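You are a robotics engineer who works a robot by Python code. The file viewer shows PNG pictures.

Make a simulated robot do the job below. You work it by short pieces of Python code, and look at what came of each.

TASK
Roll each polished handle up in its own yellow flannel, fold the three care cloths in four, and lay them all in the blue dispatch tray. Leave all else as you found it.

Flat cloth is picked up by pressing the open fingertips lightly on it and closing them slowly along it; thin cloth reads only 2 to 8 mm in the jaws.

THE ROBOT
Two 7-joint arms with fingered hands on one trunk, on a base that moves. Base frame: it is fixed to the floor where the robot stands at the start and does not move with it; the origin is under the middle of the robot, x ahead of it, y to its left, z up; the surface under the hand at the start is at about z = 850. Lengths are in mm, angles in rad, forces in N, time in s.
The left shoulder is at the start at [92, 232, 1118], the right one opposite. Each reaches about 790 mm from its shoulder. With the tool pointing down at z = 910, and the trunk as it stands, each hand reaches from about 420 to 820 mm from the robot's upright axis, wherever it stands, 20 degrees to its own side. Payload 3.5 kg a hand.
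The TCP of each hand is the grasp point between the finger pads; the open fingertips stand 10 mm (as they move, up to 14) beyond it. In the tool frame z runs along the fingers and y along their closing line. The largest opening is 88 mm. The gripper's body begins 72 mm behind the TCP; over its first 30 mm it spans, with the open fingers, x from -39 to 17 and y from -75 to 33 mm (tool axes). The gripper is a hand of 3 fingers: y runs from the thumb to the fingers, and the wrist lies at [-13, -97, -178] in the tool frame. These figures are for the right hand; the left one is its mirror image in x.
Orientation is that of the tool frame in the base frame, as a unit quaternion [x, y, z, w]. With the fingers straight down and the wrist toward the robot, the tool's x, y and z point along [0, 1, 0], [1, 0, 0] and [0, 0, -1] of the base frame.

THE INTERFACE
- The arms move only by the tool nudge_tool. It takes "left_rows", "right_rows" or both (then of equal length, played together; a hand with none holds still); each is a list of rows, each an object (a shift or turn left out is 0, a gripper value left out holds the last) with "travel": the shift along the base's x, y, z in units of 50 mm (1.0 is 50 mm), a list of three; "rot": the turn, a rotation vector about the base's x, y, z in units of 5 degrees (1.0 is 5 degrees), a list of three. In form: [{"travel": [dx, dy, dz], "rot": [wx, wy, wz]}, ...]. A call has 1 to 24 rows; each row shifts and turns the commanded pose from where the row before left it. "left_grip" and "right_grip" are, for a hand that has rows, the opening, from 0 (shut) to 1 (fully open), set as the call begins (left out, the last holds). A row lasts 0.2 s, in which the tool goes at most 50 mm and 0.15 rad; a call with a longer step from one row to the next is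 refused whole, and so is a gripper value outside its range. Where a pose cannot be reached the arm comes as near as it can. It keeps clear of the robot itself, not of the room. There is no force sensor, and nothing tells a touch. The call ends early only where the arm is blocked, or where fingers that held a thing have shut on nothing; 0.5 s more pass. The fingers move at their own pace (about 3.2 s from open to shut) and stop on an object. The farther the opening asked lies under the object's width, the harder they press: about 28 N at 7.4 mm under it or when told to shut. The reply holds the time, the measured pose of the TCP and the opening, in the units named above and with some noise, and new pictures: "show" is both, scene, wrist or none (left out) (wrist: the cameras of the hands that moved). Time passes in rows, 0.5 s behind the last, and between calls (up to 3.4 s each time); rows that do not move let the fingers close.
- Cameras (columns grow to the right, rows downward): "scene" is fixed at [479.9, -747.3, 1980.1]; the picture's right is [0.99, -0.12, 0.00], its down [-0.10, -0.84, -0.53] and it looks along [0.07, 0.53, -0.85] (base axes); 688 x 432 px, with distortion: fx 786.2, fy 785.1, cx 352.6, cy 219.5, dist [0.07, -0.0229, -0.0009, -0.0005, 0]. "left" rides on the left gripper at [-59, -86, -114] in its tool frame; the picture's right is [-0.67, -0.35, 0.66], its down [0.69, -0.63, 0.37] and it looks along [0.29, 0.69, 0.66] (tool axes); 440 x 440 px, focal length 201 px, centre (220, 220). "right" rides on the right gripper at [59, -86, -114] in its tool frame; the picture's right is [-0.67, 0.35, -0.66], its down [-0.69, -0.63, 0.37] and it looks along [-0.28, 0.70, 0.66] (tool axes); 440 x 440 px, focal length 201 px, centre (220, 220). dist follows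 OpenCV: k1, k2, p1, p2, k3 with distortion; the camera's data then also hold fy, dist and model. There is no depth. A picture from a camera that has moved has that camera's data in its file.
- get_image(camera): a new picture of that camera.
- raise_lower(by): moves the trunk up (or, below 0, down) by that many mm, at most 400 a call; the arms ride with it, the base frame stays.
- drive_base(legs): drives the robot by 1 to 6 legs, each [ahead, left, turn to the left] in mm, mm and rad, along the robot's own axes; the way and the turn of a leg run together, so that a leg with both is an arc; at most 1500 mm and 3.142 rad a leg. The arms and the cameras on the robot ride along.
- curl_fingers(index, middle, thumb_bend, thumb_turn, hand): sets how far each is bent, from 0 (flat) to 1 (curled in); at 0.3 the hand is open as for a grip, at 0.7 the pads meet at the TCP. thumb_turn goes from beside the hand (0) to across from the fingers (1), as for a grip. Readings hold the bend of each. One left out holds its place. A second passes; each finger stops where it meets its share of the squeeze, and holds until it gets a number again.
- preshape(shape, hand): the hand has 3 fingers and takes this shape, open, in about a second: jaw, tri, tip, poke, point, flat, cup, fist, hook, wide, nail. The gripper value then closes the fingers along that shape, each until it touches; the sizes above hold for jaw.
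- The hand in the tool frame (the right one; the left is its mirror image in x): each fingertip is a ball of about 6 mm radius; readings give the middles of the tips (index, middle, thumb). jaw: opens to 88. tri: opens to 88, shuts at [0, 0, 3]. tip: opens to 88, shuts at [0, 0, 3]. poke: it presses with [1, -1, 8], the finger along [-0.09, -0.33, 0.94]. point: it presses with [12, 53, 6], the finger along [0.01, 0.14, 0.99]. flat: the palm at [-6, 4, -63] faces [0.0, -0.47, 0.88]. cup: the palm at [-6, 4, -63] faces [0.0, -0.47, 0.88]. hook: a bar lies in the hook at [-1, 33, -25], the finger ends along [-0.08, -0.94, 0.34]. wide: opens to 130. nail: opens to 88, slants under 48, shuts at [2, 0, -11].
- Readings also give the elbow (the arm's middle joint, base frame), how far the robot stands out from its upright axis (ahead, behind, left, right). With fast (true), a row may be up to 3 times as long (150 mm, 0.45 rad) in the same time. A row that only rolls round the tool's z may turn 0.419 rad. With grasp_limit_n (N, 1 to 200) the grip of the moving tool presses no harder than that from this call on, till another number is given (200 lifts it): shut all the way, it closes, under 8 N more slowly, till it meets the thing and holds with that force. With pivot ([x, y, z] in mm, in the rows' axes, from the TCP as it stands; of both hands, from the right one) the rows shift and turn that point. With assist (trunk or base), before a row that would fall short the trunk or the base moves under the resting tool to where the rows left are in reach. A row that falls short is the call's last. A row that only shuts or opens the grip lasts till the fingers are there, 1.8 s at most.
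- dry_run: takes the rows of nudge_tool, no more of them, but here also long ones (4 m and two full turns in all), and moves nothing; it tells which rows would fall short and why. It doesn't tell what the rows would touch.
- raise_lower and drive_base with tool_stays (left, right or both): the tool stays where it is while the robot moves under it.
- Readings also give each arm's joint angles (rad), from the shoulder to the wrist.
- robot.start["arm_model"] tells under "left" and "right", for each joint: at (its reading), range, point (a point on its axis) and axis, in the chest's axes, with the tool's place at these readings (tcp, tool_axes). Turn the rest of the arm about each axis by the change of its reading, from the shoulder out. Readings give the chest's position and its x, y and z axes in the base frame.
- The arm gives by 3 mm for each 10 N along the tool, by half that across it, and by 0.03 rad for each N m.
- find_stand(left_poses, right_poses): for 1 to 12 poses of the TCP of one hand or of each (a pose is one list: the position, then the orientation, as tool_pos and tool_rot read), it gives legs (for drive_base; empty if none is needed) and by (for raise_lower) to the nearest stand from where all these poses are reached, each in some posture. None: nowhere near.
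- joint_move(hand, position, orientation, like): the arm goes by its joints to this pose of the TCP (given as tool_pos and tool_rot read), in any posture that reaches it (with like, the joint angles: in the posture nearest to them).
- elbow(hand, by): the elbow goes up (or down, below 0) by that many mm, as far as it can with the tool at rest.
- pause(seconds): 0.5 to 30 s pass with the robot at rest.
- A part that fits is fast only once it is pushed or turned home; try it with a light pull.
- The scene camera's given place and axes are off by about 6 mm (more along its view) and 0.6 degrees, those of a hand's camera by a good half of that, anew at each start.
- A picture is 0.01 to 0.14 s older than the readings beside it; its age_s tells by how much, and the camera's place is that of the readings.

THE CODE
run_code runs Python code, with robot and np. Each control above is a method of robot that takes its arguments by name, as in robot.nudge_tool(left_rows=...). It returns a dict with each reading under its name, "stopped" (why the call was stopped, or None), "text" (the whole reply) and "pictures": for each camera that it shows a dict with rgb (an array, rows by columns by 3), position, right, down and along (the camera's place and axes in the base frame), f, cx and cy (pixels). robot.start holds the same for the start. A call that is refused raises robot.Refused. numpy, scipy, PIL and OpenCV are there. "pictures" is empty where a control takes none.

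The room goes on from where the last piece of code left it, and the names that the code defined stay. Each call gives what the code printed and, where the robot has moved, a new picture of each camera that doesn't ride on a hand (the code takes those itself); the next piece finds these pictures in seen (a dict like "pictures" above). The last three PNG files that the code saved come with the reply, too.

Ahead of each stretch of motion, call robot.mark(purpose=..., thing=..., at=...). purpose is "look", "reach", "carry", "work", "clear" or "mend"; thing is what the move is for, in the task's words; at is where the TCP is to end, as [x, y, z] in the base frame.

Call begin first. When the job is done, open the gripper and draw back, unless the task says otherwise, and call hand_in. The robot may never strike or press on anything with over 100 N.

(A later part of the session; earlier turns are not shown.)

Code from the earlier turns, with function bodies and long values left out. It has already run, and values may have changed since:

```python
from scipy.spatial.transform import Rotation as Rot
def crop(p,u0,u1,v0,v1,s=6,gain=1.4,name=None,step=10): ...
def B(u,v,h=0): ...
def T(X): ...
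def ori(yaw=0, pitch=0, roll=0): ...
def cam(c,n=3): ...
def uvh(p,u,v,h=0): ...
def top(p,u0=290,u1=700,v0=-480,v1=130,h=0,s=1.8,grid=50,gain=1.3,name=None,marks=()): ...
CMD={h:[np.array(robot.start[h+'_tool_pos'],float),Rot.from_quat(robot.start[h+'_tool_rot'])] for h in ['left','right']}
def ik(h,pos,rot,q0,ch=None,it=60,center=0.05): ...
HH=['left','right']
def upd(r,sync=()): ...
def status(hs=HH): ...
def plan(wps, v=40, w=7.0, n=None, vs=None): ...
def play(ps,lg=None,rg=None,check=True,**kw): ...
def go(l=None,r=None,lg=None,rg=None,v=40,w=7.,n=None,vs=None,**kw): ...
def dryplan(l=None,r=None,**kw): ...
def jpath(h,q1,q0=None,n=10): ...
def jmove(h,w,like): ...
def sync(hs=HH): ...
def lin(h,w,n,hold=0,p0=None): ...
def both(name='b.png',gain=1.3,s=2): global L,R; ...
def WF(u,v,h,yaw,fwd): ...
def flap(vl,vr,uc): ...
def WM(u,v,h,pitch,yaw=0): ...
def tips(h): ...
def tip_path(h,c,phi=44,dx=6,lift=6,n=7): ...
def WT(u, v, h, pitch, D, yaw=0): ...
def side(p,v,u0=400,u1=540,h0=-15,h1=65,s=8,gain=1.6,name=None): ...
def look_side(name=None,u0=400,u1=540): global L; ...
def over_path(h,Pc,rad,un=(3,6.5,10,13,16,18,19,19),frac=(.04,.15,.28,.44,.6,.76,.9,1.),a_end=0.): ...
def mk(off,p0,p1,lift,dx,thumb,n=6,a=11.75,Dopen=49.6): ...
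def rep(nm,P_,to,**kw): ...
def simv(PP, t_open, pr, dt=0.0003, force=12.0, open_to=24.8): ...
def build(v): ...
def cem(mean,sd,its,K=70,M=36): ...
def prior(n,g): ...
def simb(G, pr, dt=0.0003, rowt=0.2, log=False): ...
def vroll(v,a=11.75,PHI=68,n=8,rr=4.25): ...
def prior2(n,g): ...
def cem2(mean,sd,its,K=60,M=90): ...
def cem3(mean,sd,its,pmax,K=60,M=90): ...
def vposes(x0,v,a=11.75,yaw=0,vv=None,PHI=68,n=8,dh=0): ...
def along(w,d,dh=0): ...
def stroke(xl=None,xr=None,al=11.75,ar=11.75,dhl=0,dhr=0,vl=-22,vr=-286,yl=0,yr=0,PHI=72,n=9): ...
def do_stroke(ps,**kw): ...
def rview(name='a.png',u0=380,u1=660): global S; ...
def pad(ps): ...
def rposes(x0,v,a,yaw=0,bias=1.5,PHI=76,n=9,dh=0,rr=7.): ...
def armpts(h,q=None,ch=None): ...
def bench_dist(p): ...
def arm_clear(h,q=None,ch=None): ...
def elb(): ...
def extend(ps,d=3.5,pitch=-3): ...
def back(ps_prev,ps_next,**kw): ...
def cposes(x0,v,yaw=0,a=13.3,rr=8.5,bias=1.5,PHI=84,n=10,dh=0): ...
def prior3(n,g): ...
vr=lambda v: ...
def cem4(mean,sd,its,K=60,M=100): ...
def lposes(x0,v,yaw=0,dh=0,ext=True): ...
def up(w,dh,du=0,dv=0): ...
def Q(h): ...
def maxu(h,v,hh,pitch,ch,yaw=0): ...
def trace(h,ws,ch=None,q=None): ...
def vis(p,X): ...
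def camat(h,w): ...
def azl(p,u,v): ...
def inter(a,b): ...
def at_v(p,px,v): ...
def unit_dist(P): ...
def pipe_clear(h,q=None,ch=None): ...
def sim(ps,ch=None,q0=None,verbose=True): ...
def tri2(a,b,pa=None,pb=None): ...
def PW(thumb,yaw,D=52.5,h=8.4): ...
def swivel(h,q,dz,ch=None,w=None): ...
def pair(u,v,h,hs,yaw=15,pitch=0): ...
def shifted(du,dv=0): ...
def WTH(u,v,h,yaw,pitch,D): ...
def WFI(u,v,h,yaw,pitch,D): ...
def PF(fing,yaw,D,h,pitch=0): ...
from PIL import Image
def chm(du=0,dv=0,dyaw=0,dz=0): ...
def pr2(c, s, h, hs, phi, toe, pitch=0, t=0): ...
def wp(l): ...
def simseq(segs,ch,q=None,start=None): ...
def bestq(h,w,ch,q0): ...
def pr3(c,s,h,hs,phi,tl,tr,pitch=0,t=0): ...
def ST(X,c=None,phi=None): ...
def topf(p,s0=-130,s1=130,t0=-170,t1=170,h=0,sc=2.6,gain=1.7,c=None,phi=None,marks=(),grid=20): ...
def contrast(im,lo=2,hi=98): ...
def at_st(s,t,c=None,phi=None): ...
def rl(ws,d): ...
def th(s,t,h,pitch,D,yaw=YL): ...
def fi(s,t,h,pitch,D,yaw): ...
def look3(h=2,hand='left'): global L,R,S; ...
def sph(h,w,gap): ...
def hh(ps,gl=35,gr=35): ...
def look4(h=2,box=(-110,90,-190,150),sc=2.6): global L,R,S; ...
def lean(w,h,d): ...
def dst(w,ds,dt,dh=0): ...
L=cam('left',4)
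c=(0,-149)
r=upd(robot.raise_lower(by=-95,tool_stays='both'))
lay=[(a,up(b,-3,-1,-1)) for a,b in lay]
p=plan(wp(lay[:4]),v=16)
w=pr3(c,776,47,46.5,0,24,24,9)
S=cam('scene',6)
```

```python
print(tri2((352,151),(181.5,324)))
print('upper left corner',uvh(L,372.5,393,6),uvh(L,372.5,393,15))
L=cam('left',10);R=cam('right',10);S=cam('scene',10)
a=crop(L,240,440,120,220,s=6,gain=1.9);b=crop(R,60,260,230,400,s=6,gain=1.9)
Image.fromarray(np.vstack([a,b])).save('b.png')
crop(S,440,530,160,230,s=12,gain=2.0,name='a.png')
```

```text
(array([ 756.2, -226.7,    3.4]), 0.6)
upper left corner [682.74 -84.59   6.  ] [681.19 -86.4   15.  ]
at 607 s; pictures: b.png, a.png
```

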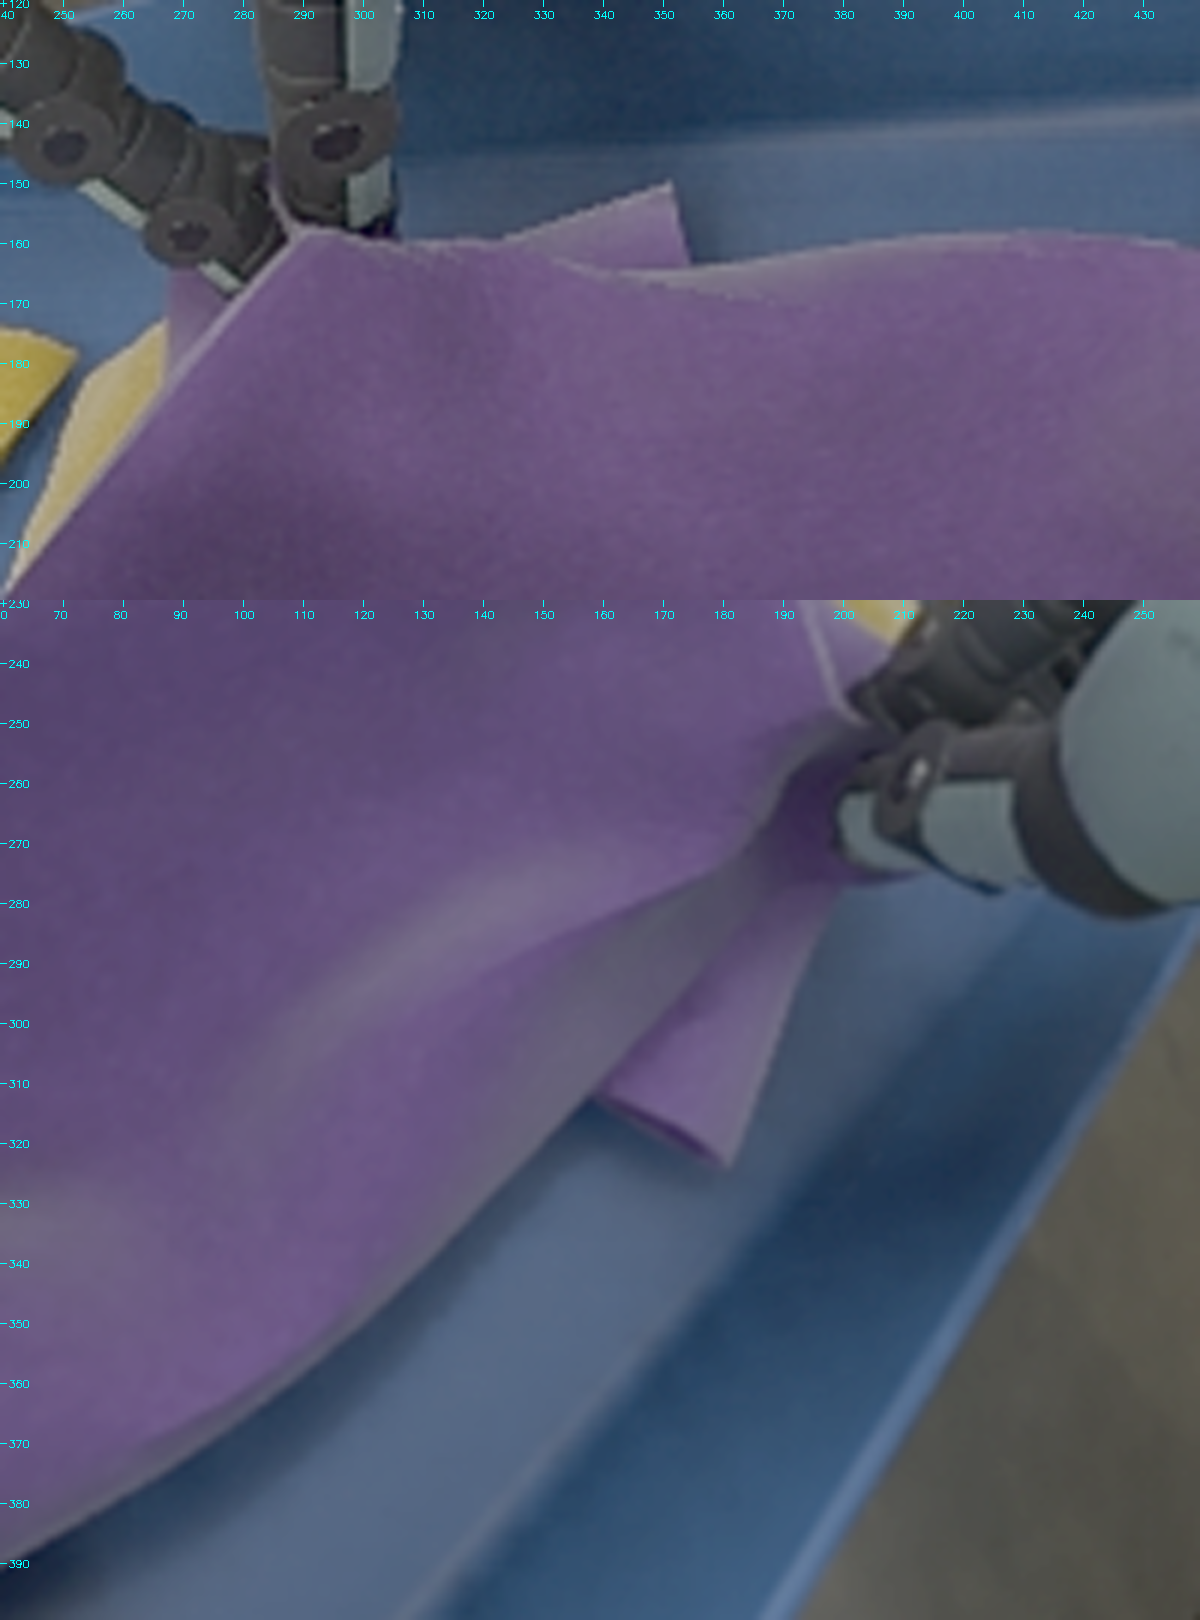

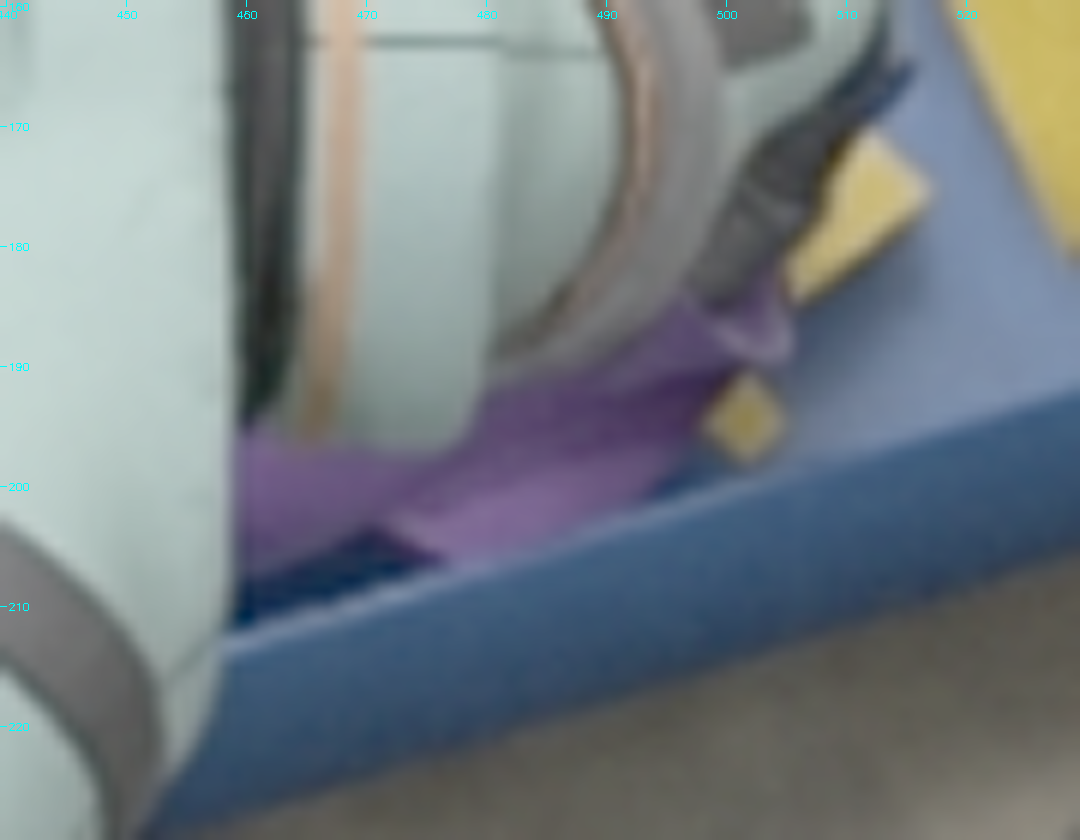

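```python
w=pr3((0,-147),765,25,46.5,0,24,24,5)
robot.mark(purpose='carry',thing='purple care cloth into the dispatch tray',at=[float(x) for x in w[0][0]])
go([w[0]],[w[1]],v=9)
status()
S=cam('scene',6)
both('b.png',gain=1.7)
crop(S,400,530,120,240,s=8,gain=1.9,name='a.png')
```

```text
left uvh [ 765.8 -101.1   29. ] err [ 0.8 -0.6  4. ] rot err [ 0.1 -0.5 -0.2] gap 0.0 bend [0.66, 0.71, 0.7, 1.0] 
     tips [[769.5, -108.7, 25.2], [770.0, -91.8, 26.3], [761.8, -99.6, 24.9]] q [1.447, 0.525, -0.695, 0.949, 1.274, -1.232, 0.494]
right uvh [ 765.3 -193.9   24.7] err [ 0.3 -0.4 -0.3] rot err [ 0.2 -0.2 -0.2] gap 0.0 bend [0.7, 0.71, 0.7, 1.0] 
     tips [[765.6, -188.2, 20.5], [773.3, -199.7, 21.9], [759.0, -197.4, 21.1]] q [1.674, 0.323, -1.052, 0.672, 1.382, -1.04, 0.597]
at 609 s; pictures: scene, b.png, a.png
```

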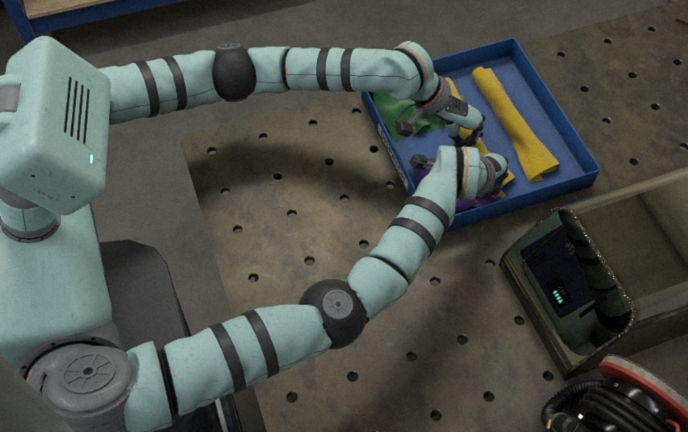

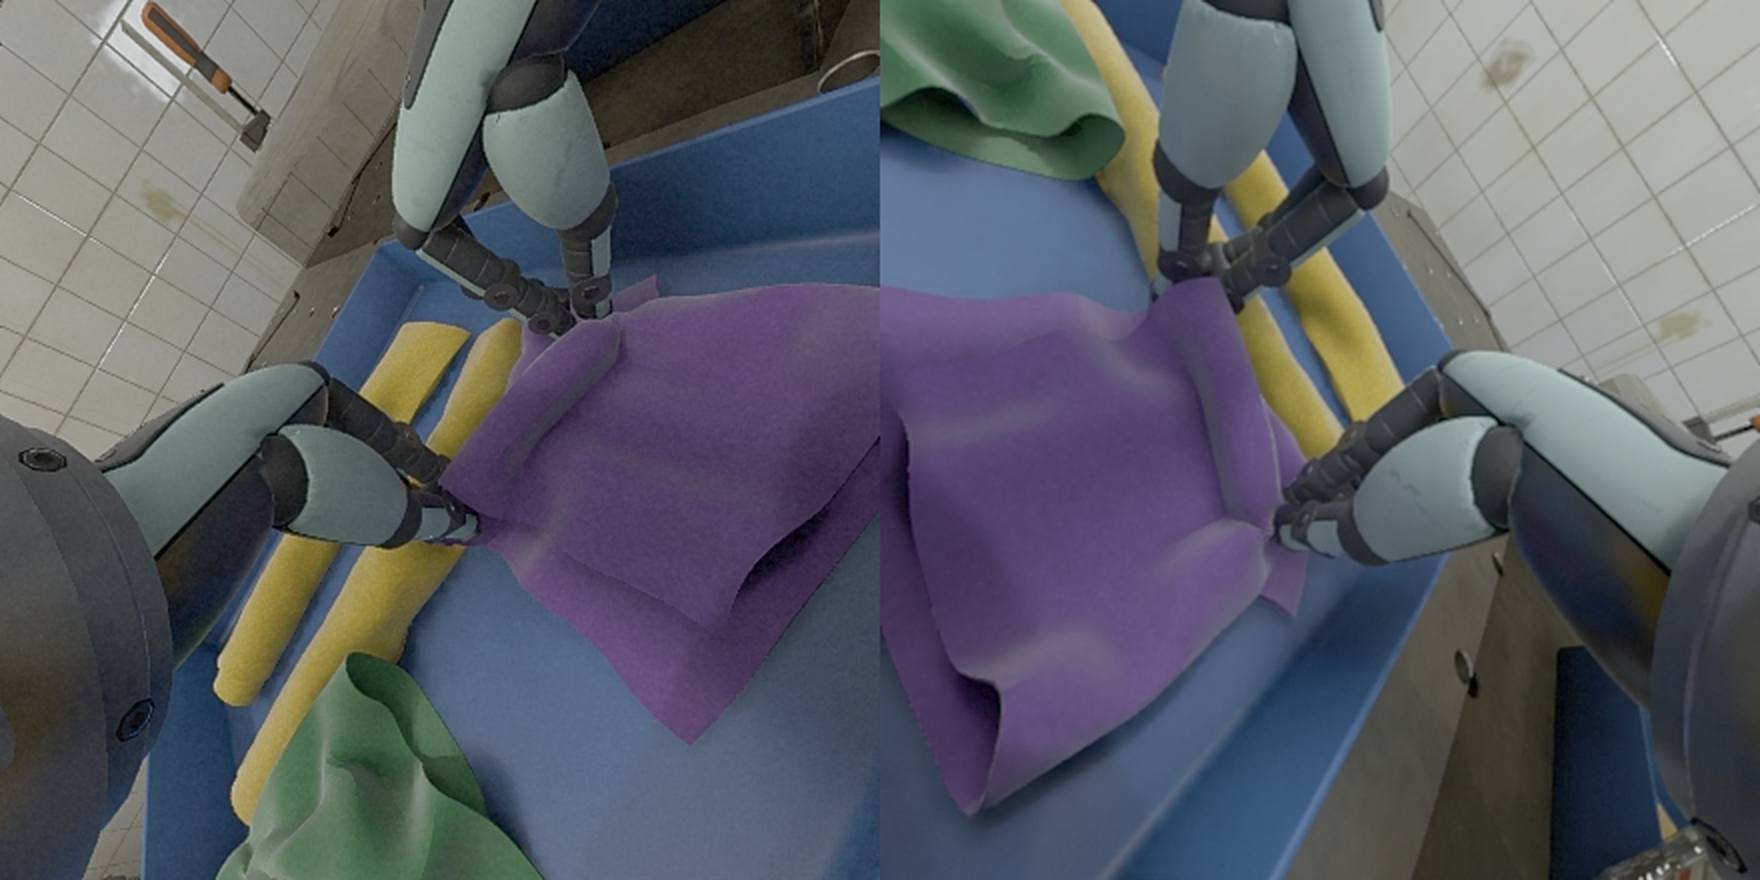

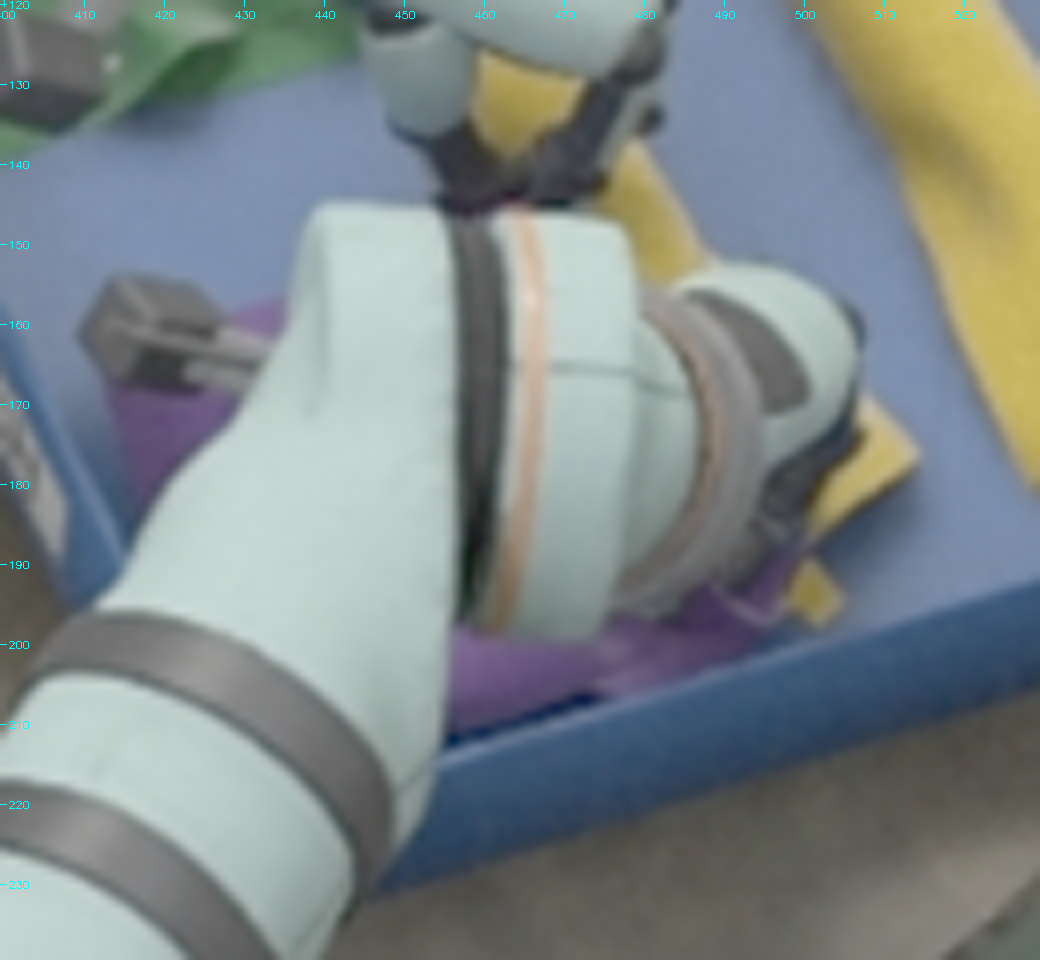

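```python
a0,b0=tuple(CMD['left']),tuple(CMD['right'])
a1,b1=along(a0,-9,8),along(b0,-9,8)
robot.mark(purpose='clear',thing='purple care cloth',at=[float(x) for x in up(a1,45)[0]])
play({'left':lin('left',a1,4,1),'right':lin('right',b1,4,1)},26,26,grasp_limit_n=200)
go([up(a1,50,-6,14)],[up(b1,50,-6,0)],v=16)
status()
S=cam('scene',6)
both('b.png',gain=1.7)
crop(S,400,530,120,240,s=8,gain=1.9,name='a.png')
```

```text
left uvh [752.5 -82.8  81.4] err [ 1.7  0.1 -1.6] rot err [ 0.1  0.  -0.2] gap 26.8 bend [0.58, 0.58, 0.58, 1.0] 
     tips [[768.1, -94.9, 79.5], [774.0, -82.4, 78.7], [734.6, -74.8, 76.9]] q [1.471, 0.618, -0.658, 1.086, 1.372, -1.396, 0.585]
right uvh [ 751.1 -196.9   82.5] err [ 0.3  0.2 -0.5] rot err [ 0.1 -0.1 -0.2] gap 26.6 bend [0.58, 0.59, 0.57, 1.0] 
     tips [[767.2, -184.5, 81.2], [772.4, -197.3, 81.6], [733.8, -204.8, 79.2]] q [1.73, 0.436, -1.061, 0.876, 1.443, -1.189, 0.749]
at 612 s; pictures: scene, b.png, a.png
```

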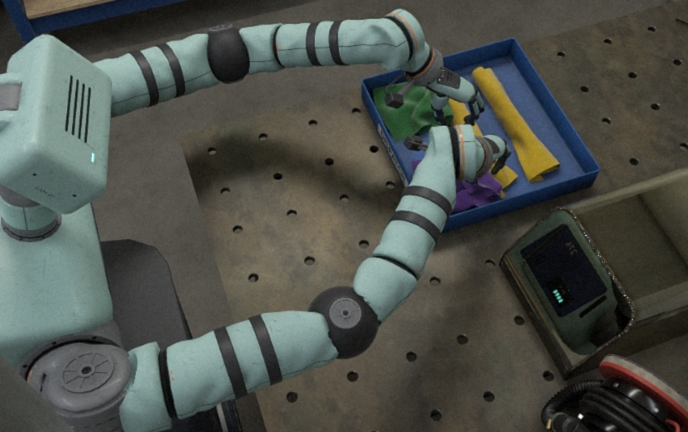

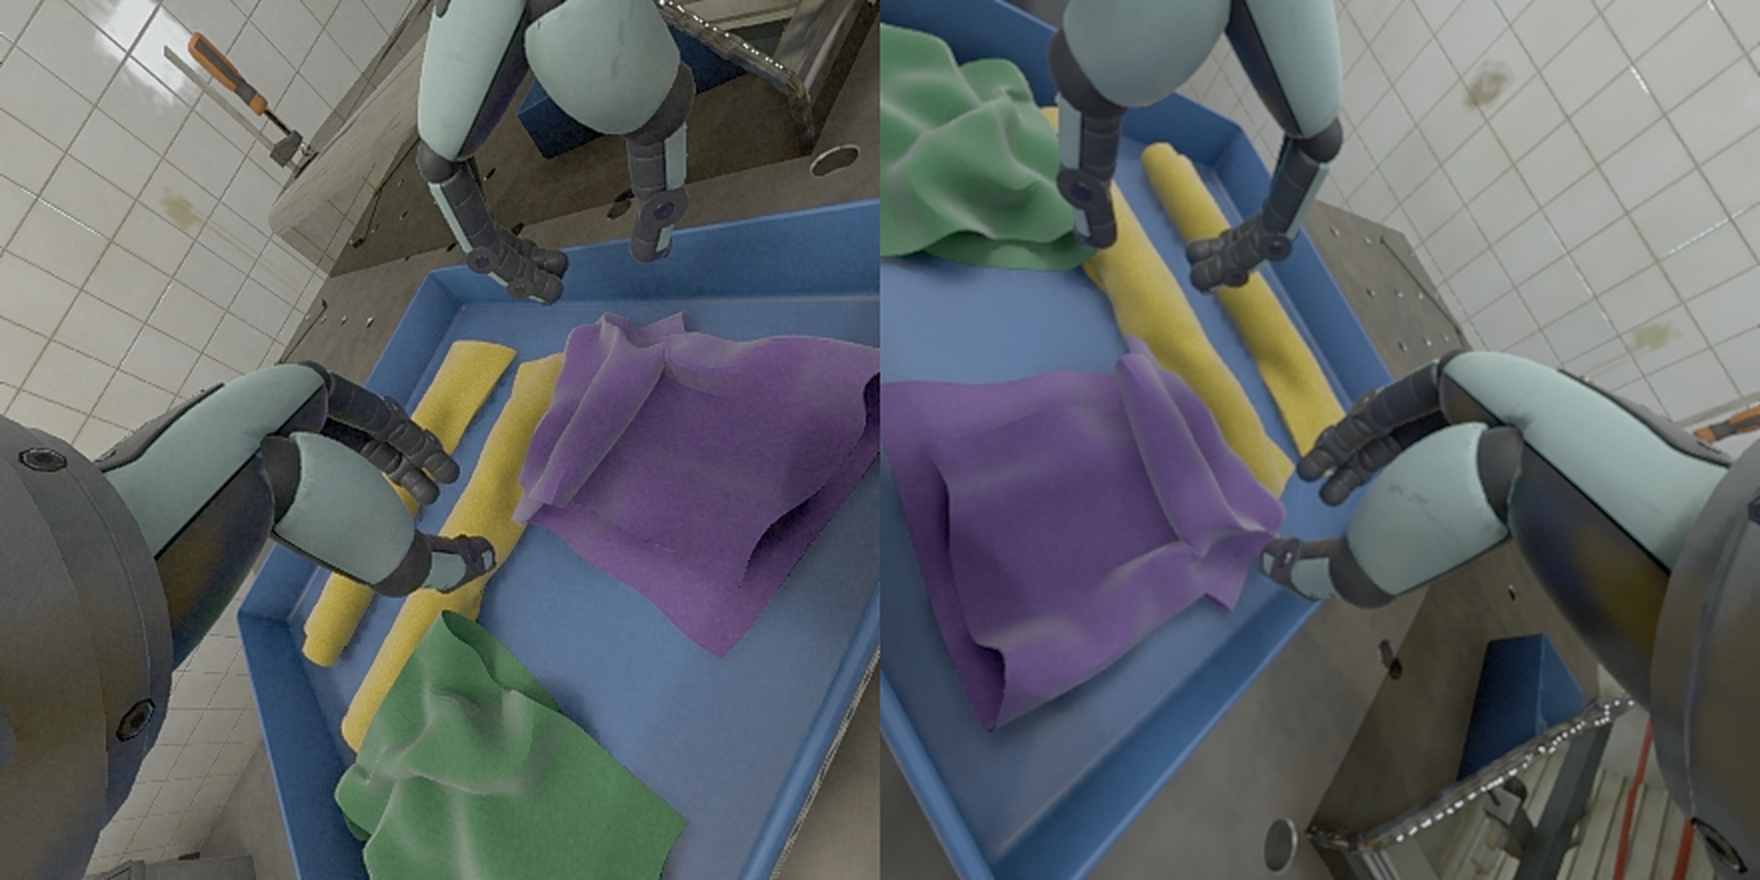

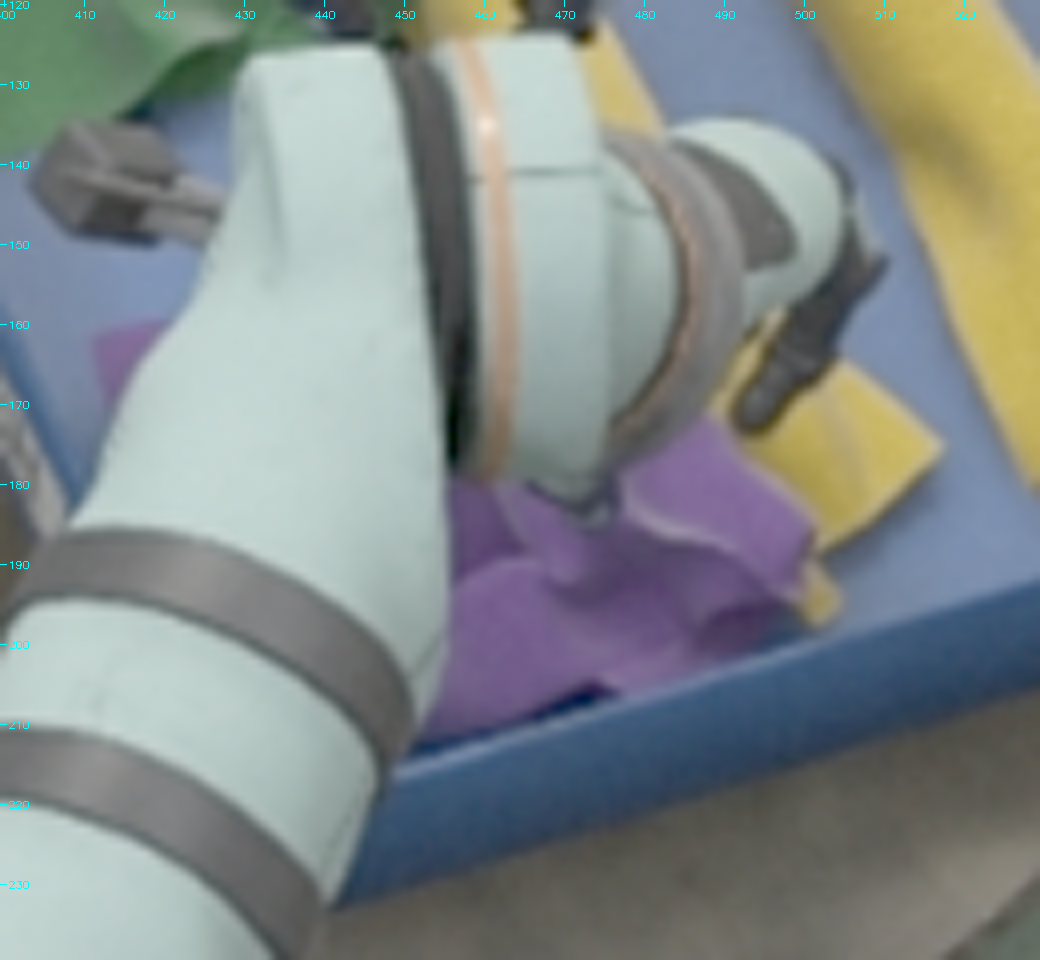

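```python
L=cam('left',12);R=cam('right',12);S=cam('scene',10)
a=crop(L,240,440,140,340,s=5,gain=1.9);b=crop(R,0,215,160,375,s=5,gain=1.9)
H=max(a.shape[0],b.shape[0]);pad=lambda x:np.pad(x,((0,H-x.shape[0]),(0,0),(0,0)))
Image.fromarray(np.hstack([pad(a),pad(b)])).save('b.png')
k=dict(u0=640,u1=850,v0=-250,v1=-50,h=18,s=4,grid=20,gain=1.9)
Image.fromarray(np.hstack([top(L,**k),top(R,**k)])).save('c.png')
```

```text
at 612 s; pictures: c.png
```

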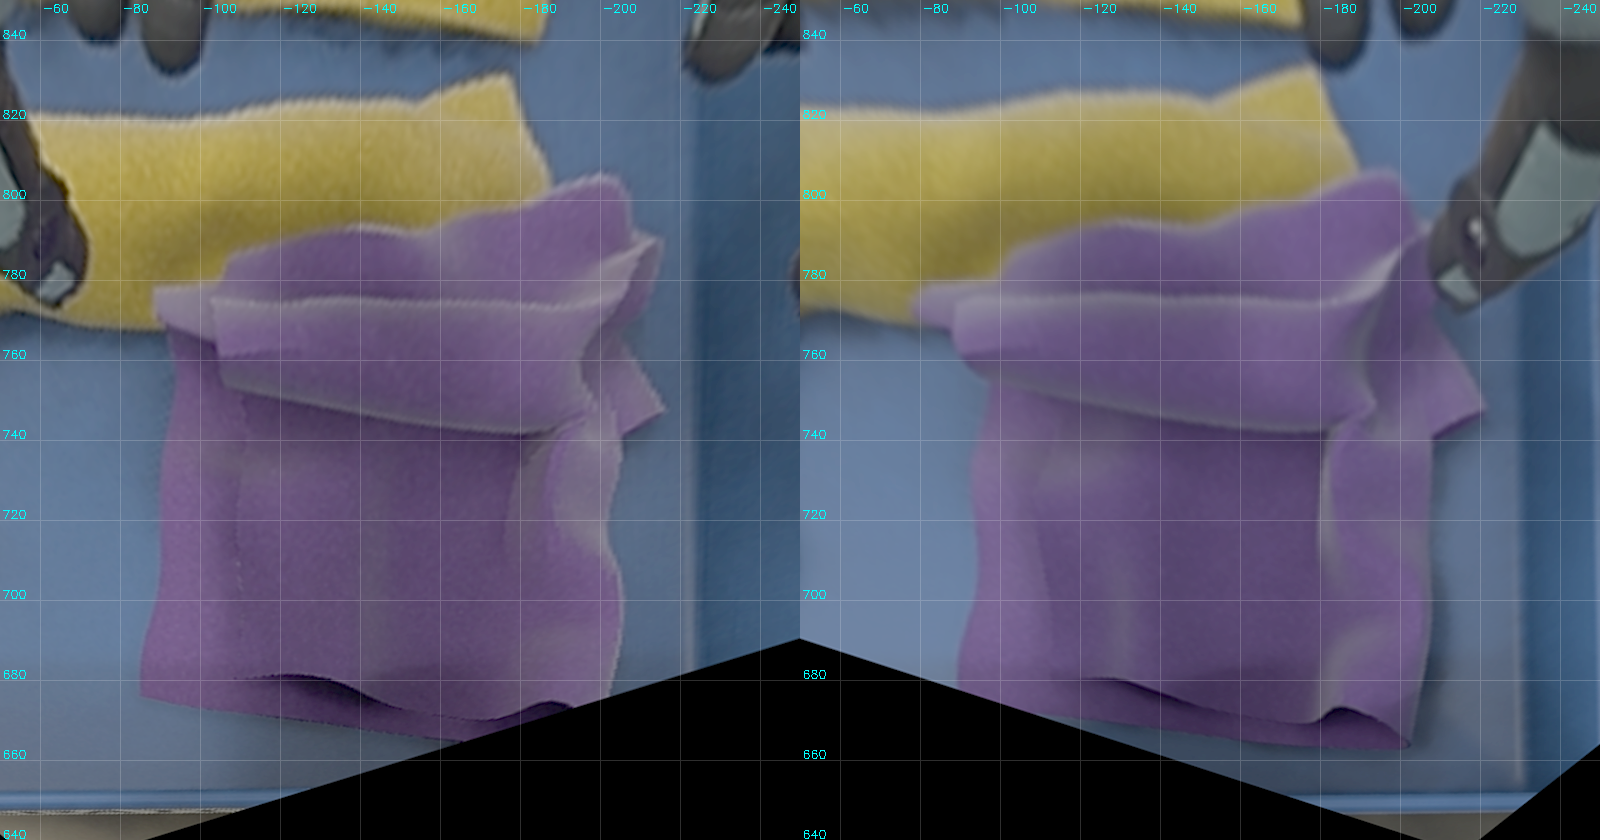

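```python
k=dict(u0=700,u1=820,v0=-250,v1=-170,h=6,s=8,grid=10,gain=1.9)
Image.fromarray(np.hstack([top(L,**k),top(R,**k)])).save('c.png')
a=crop(L,250,400,140,280,s=6,gain=1.9);b=crop(R,90,215,160,320,s=6,gain=1.9)
H=max(a.shape[0],b.shape[0]);pad=lambda x:np.pad(x,((0,H-x.shape[0]),(0,0),(0,0)))
Image.fromarray(np.hstack([pad(a),pad(b)])).save('b2.png')
```

```text
at 612 s; pictures: c.png, b2.png
```

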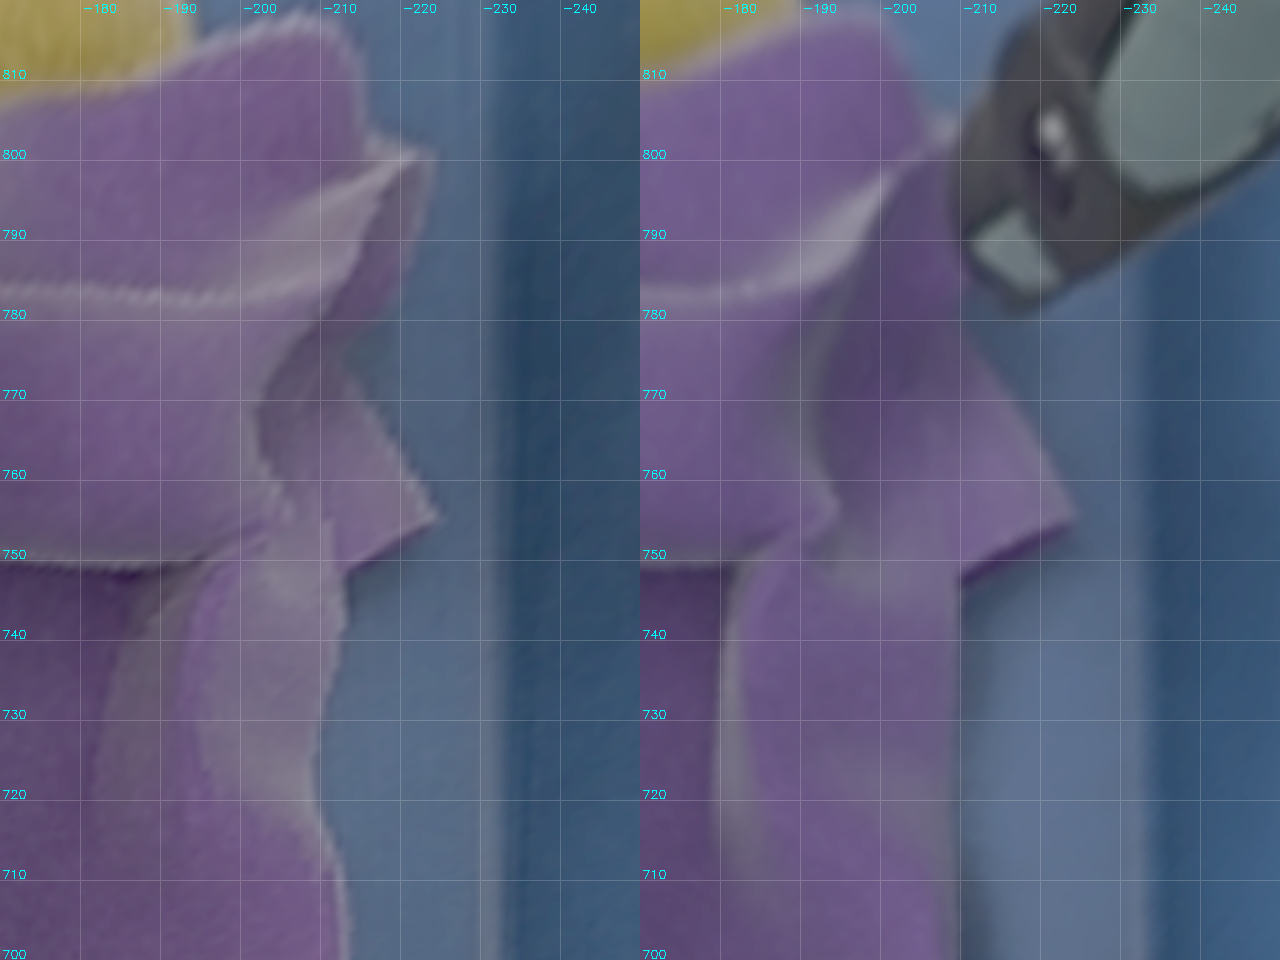

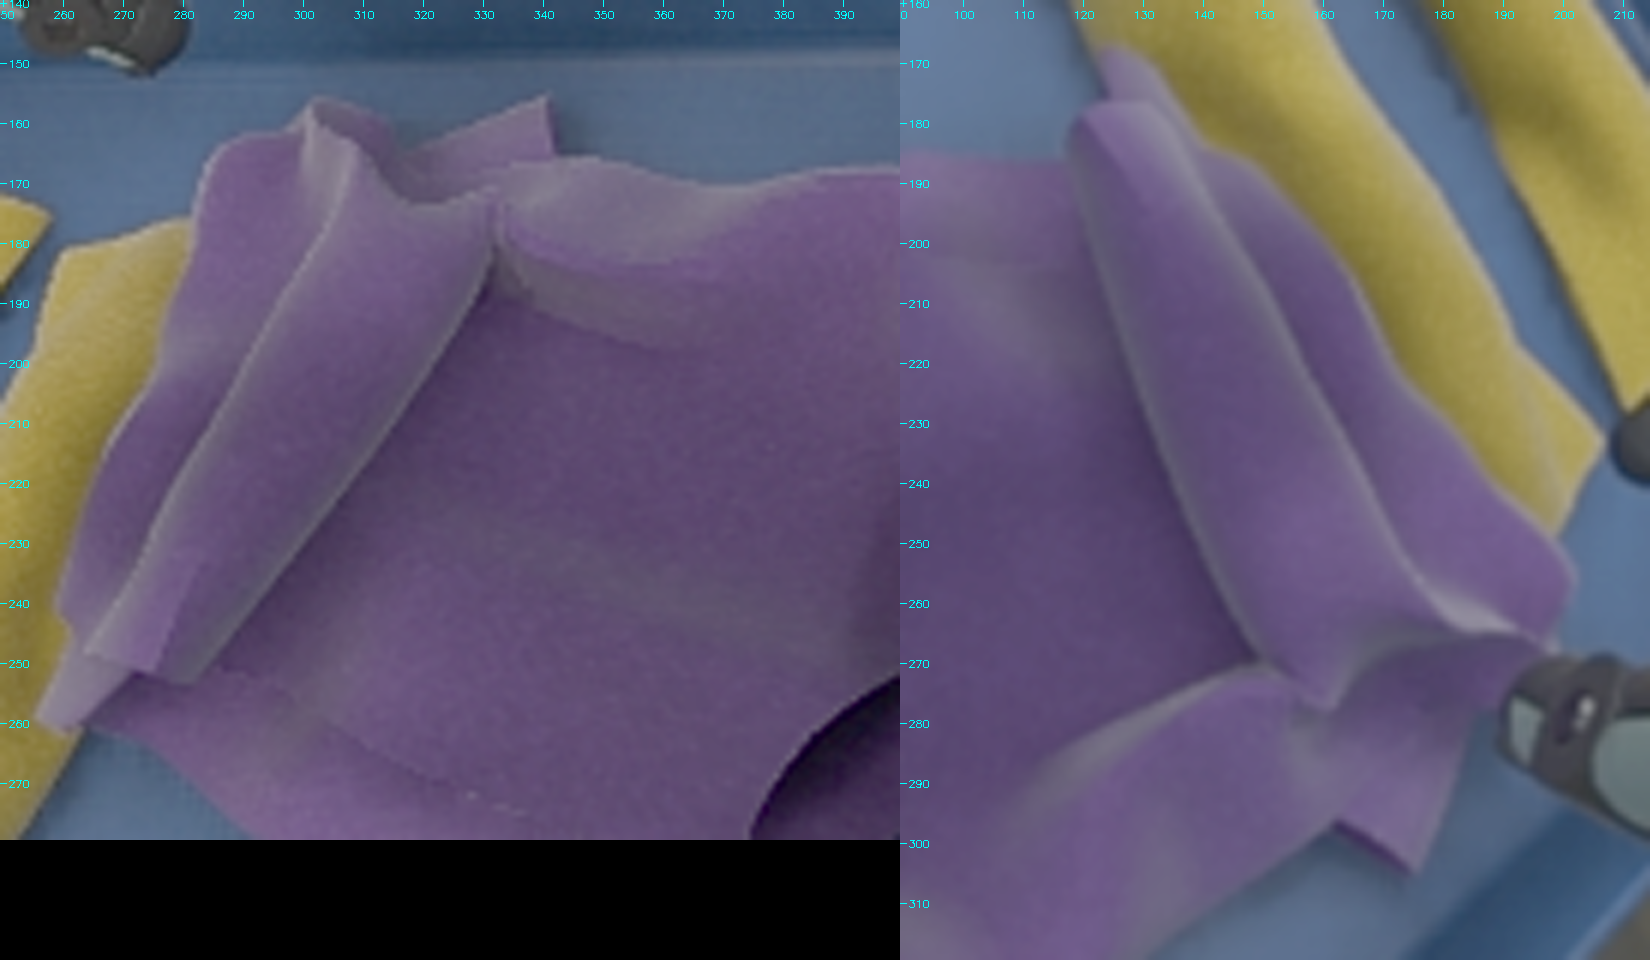

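```python
print('crest left end',tri2((263.5,248),(123,176.5)),'inner hem crest',tri2((255.5,259),(124,167)),'crest right',tri2((301.5,156),(197,266.5)),'bulge',tri2((286,164),(202,255)),'flap right',tri2((332,173),(161,278)))
def thw(u,v,h,yaw=9,pit=18,ln=8,D=100):
    r=ori(yaw,pit)*Rot.from_euler('y',ln,degrees=True)
    return (B(u,v,h)-r.apply([0,-D/2,1.5]),r)
for ln in (-8,8):
    w=thw(757,-218,9,ln=ln)
    print(ln,T(w[0]).round(1),[T(p).round().tolist() for p,r in sph('right',w,88)])
```

```text
crest left end (array([ 749.6, -102. ,   45.6]), 3.0) inner hem crest (array([758.4, -89.8,  39.4]), 1.7) crest right (array([ 774.5, -202.1,   37.1]), 0.7) bulge (array([ 794.3, -196.3,   30.4]), 0.6) flap right (array([ 744. , -193.4,   23.6]), 0.7)
-8 [ 803.5 -210.4   25.9] [[669.0, -152.0, 104.0], [669.0, -178.0, 120.0], [762.0, -210.0, 102.0], [714.0, -216.0, 123.0], [656.0, -222.0, 165.0], [842.0, -199.0, 78.0], [802.0, -205.0, 94.0], [851.0, -205.0, 42.0], [756.0, -218.0, 10.0], [746.0, -213.0, 54.0]]
8 [ 803.5 -210.8   25.9] [[669.0, -187.0, 120.0], [672.0, -216.0, 129.0], [767.0, -234.0, 101.0], [720.0, -249.0, 121.0], [665.0, -271.0, 162.0], [843.0, -210.0, 78.0], [805.0, -223.0, 93.0], [851.0, -205.0, 41.0], [756.0, -218.0, 10.0], [748.0, -226.0, 54.0]]
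at 612 s; pictures: none, as the robot has not moved
```

```python
wh=thw(757,-217.5,28,pit=20,ln=-8)
lw=up(tuple(CMD['left']),10,-12,28)
p=plan({'left':[up(tuple(CMD['left']),6,-8,20),lw],'right':[thw(750,-213,62,yaw=14,pit=15,ln=-5),wh]},v=16);sim(p);print(hh(p,26,88))
we=thw(684,-219,9,pit=17,ln=-8);print(hh({'left':[lw],'right':[we]},26,88),[T(p_).round().tolist() for p_,r in sph('right',we,88)])
robot.mark(purpose='mend',thing='purple care cloth (lower half, corner)',at=[float(x) for x in wh[0]])
play(p,None,88)
status()
L=cam('left',8);R=cam('right',8)
t=tips('right')[1]
k=dict(u0=700,u1=820,v0=-250,v1=-170,h=6,s=8,grid=10,gain=1.9,marks=[t[:2]])
Image.fromarray(np.hstack([top(L,**k),top(R,**k)])).save('c.png');both('b.png',gain=1.7)
```

```text
left 6 err 0 margin 1.03 bench 171 pipe 832 dq 0.02 q [ 1.43  0.7  -0.63  1.18  1.42 -1.44  0.6 ] elbow [404. 136. 171.]
right 6 err 0 margin 0.65 bench 180 pipe 364 dq 0.13 q [ 1.71  0.31 -1.24  0.72  0.9  -0.99  1.19] elbow [ 423. -395.  200.]
(np.float64(42.3), 0, 0, 0)
(np.float64(89.5), 0, 0, 0) [[597.0, -153.0, 105.0], [598.0, -178.0, 121.0], [691.0, -211.0, 102.0], [643.0, -216.0, 124.0], [586.0, -222.0, 167.0], [770.0, -200.0, 77.0], [730.0, -205.0, 93.0], [779.0, -206.0, 40.0], [683.0, -219.0, 10.0], [674.0, -214.0, 54.0]]
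left uvh [740.5 -54.2  91.1] err [ 1.7  0.7 -1.9] rot err [ 0.1  0.  -0.2] gap 26.8 bend [0.58, 0.58, 0.58, 1.0] 
     tips [[756.1, -66.4, 89.2], [762.0, -53.9, 88.4], [722.6, -46.3, 86.6]] q [1.431, 0.703, -0.628, 1.189, 1.422, -1.443, 0.602]
right uvh [ 803.5 -210.1   45.3] err [ 0.6 -0.1 -1.2] rot err [0.4 0.1 0.2] gap 87.4 bend [0.31, 0.3, 0.33, 0.97] 
     tips [[849.5, -198.4, 58.5], [852.7, -211.2, 59.9], [758.0, -217.5, 27.5]] q [1.703, 0.325, -1.234, 0.754, 0.895, -1.009, 1.206]
at 614 s; pictures: scene, c.png, b.png
```

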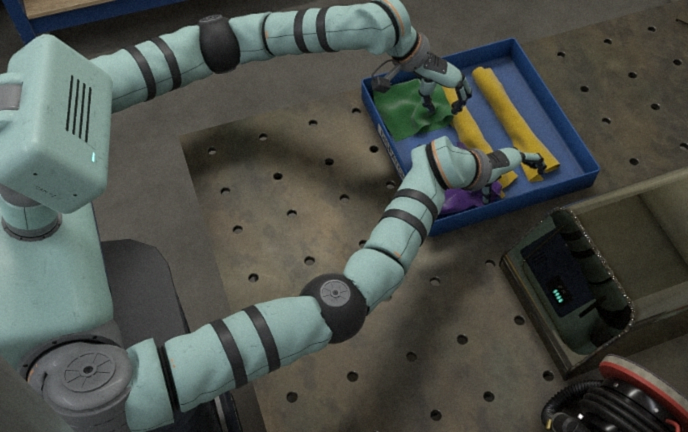

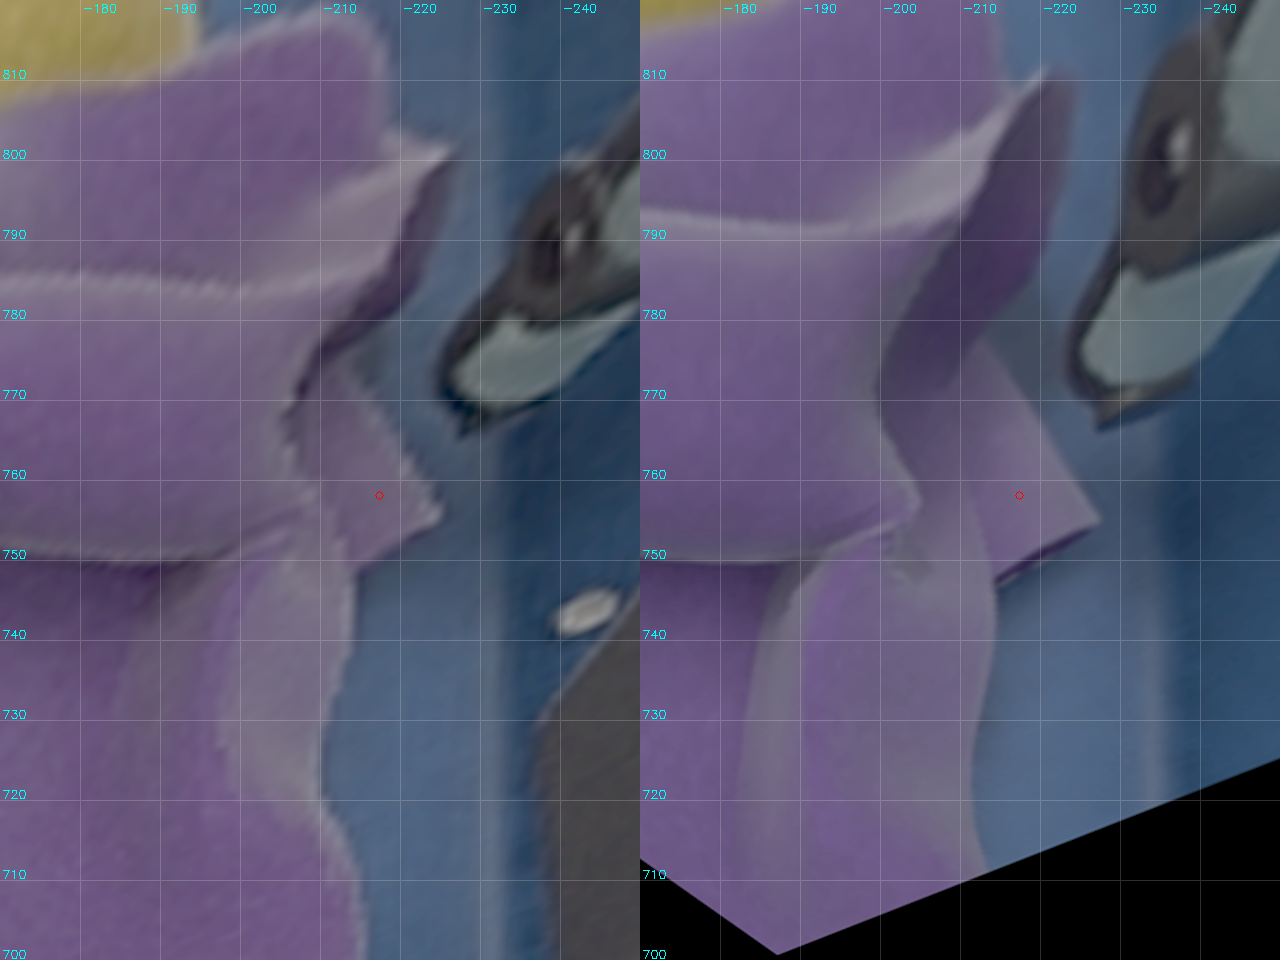

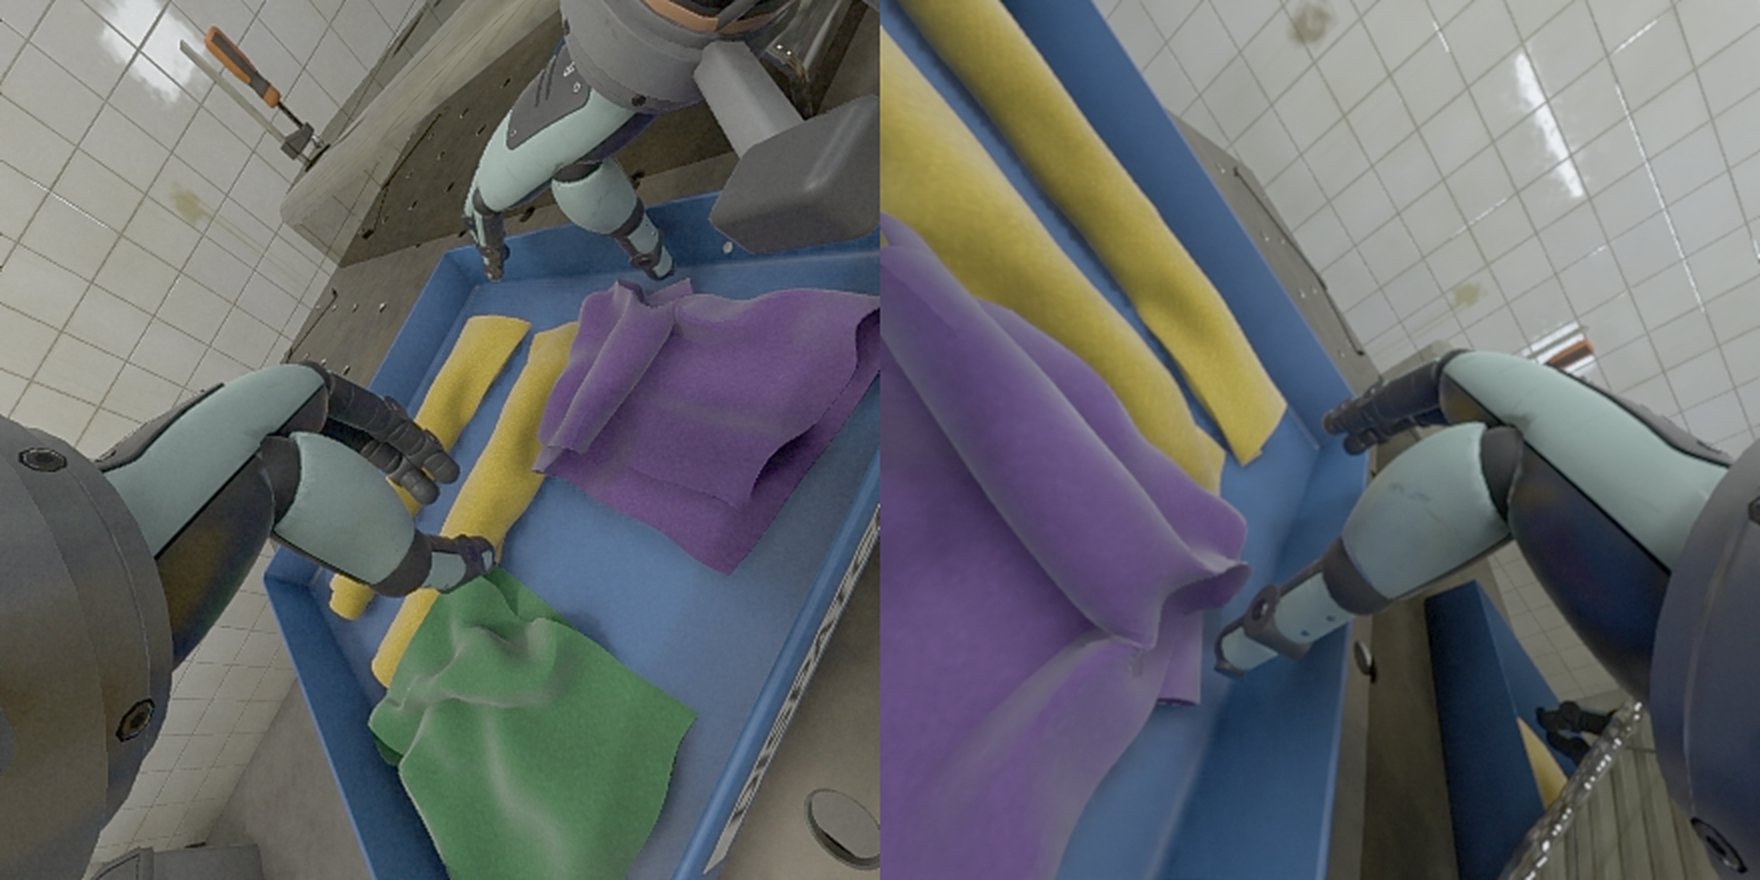

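```python
w1=thw(757,-219.5,9.3,pit=20,ln=-8)
robot.mark(purpose='mend',thing='purple care cloth (draw the lower half straight)',at=[float(x) for x in thw(690,-219.5,9.3,pit=18,ln=-8)[0]])
go(r=[w1],v=9);status(['right'])
```

```text
right uvh [ 803.5 -211.7   28.5] err [0.6 0.4 0.7] rot err [0.2 0.2 0. ] gap 85.4 bend [0.31, 0.3, 0.32, 0.97] 
     tips [[849.5, -200.0, 41.6], [852.7, -212.8, 43.0], [758.6, -219.4, 9.9]] q [1.681, 0.307, -1.243, 0.728, 0.864, -0.977, 1.21]
at 616 s; pictures: scene
```

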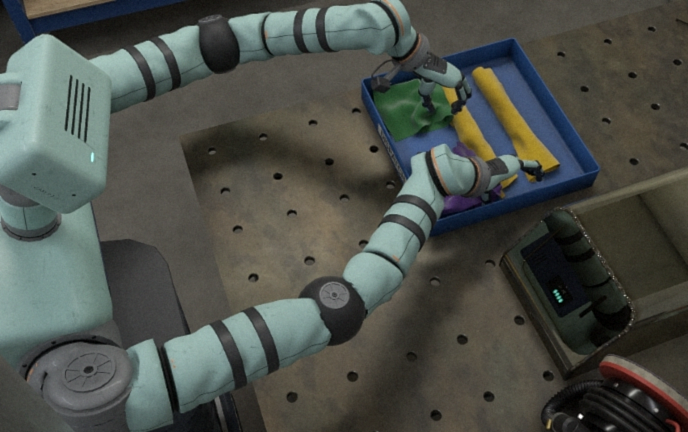

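```python
go(r=[thw(722,-219.5,8.8,pit=20,ln=-8)],v=8);status(['right'])
both('b.png',gain=1.7)
```

```text
right uvh [ 768.7 -212.8   28.4] err [ 0.8 -0.8  1.1] rot err [0.1 0.1 0.1] gap 81.6 bend [0.31, 0.3, 0.37, 1.0] 
     tips [[814.6, -201.1, 41.6], [817.9, -213.8, 43.0], [722.6, -221.6, 9.9]] q [1.646, 0.44, -1.269, 1.058, 0.848, -1.161, 1.417]
at 618 s; pictures: scene, b.png
```

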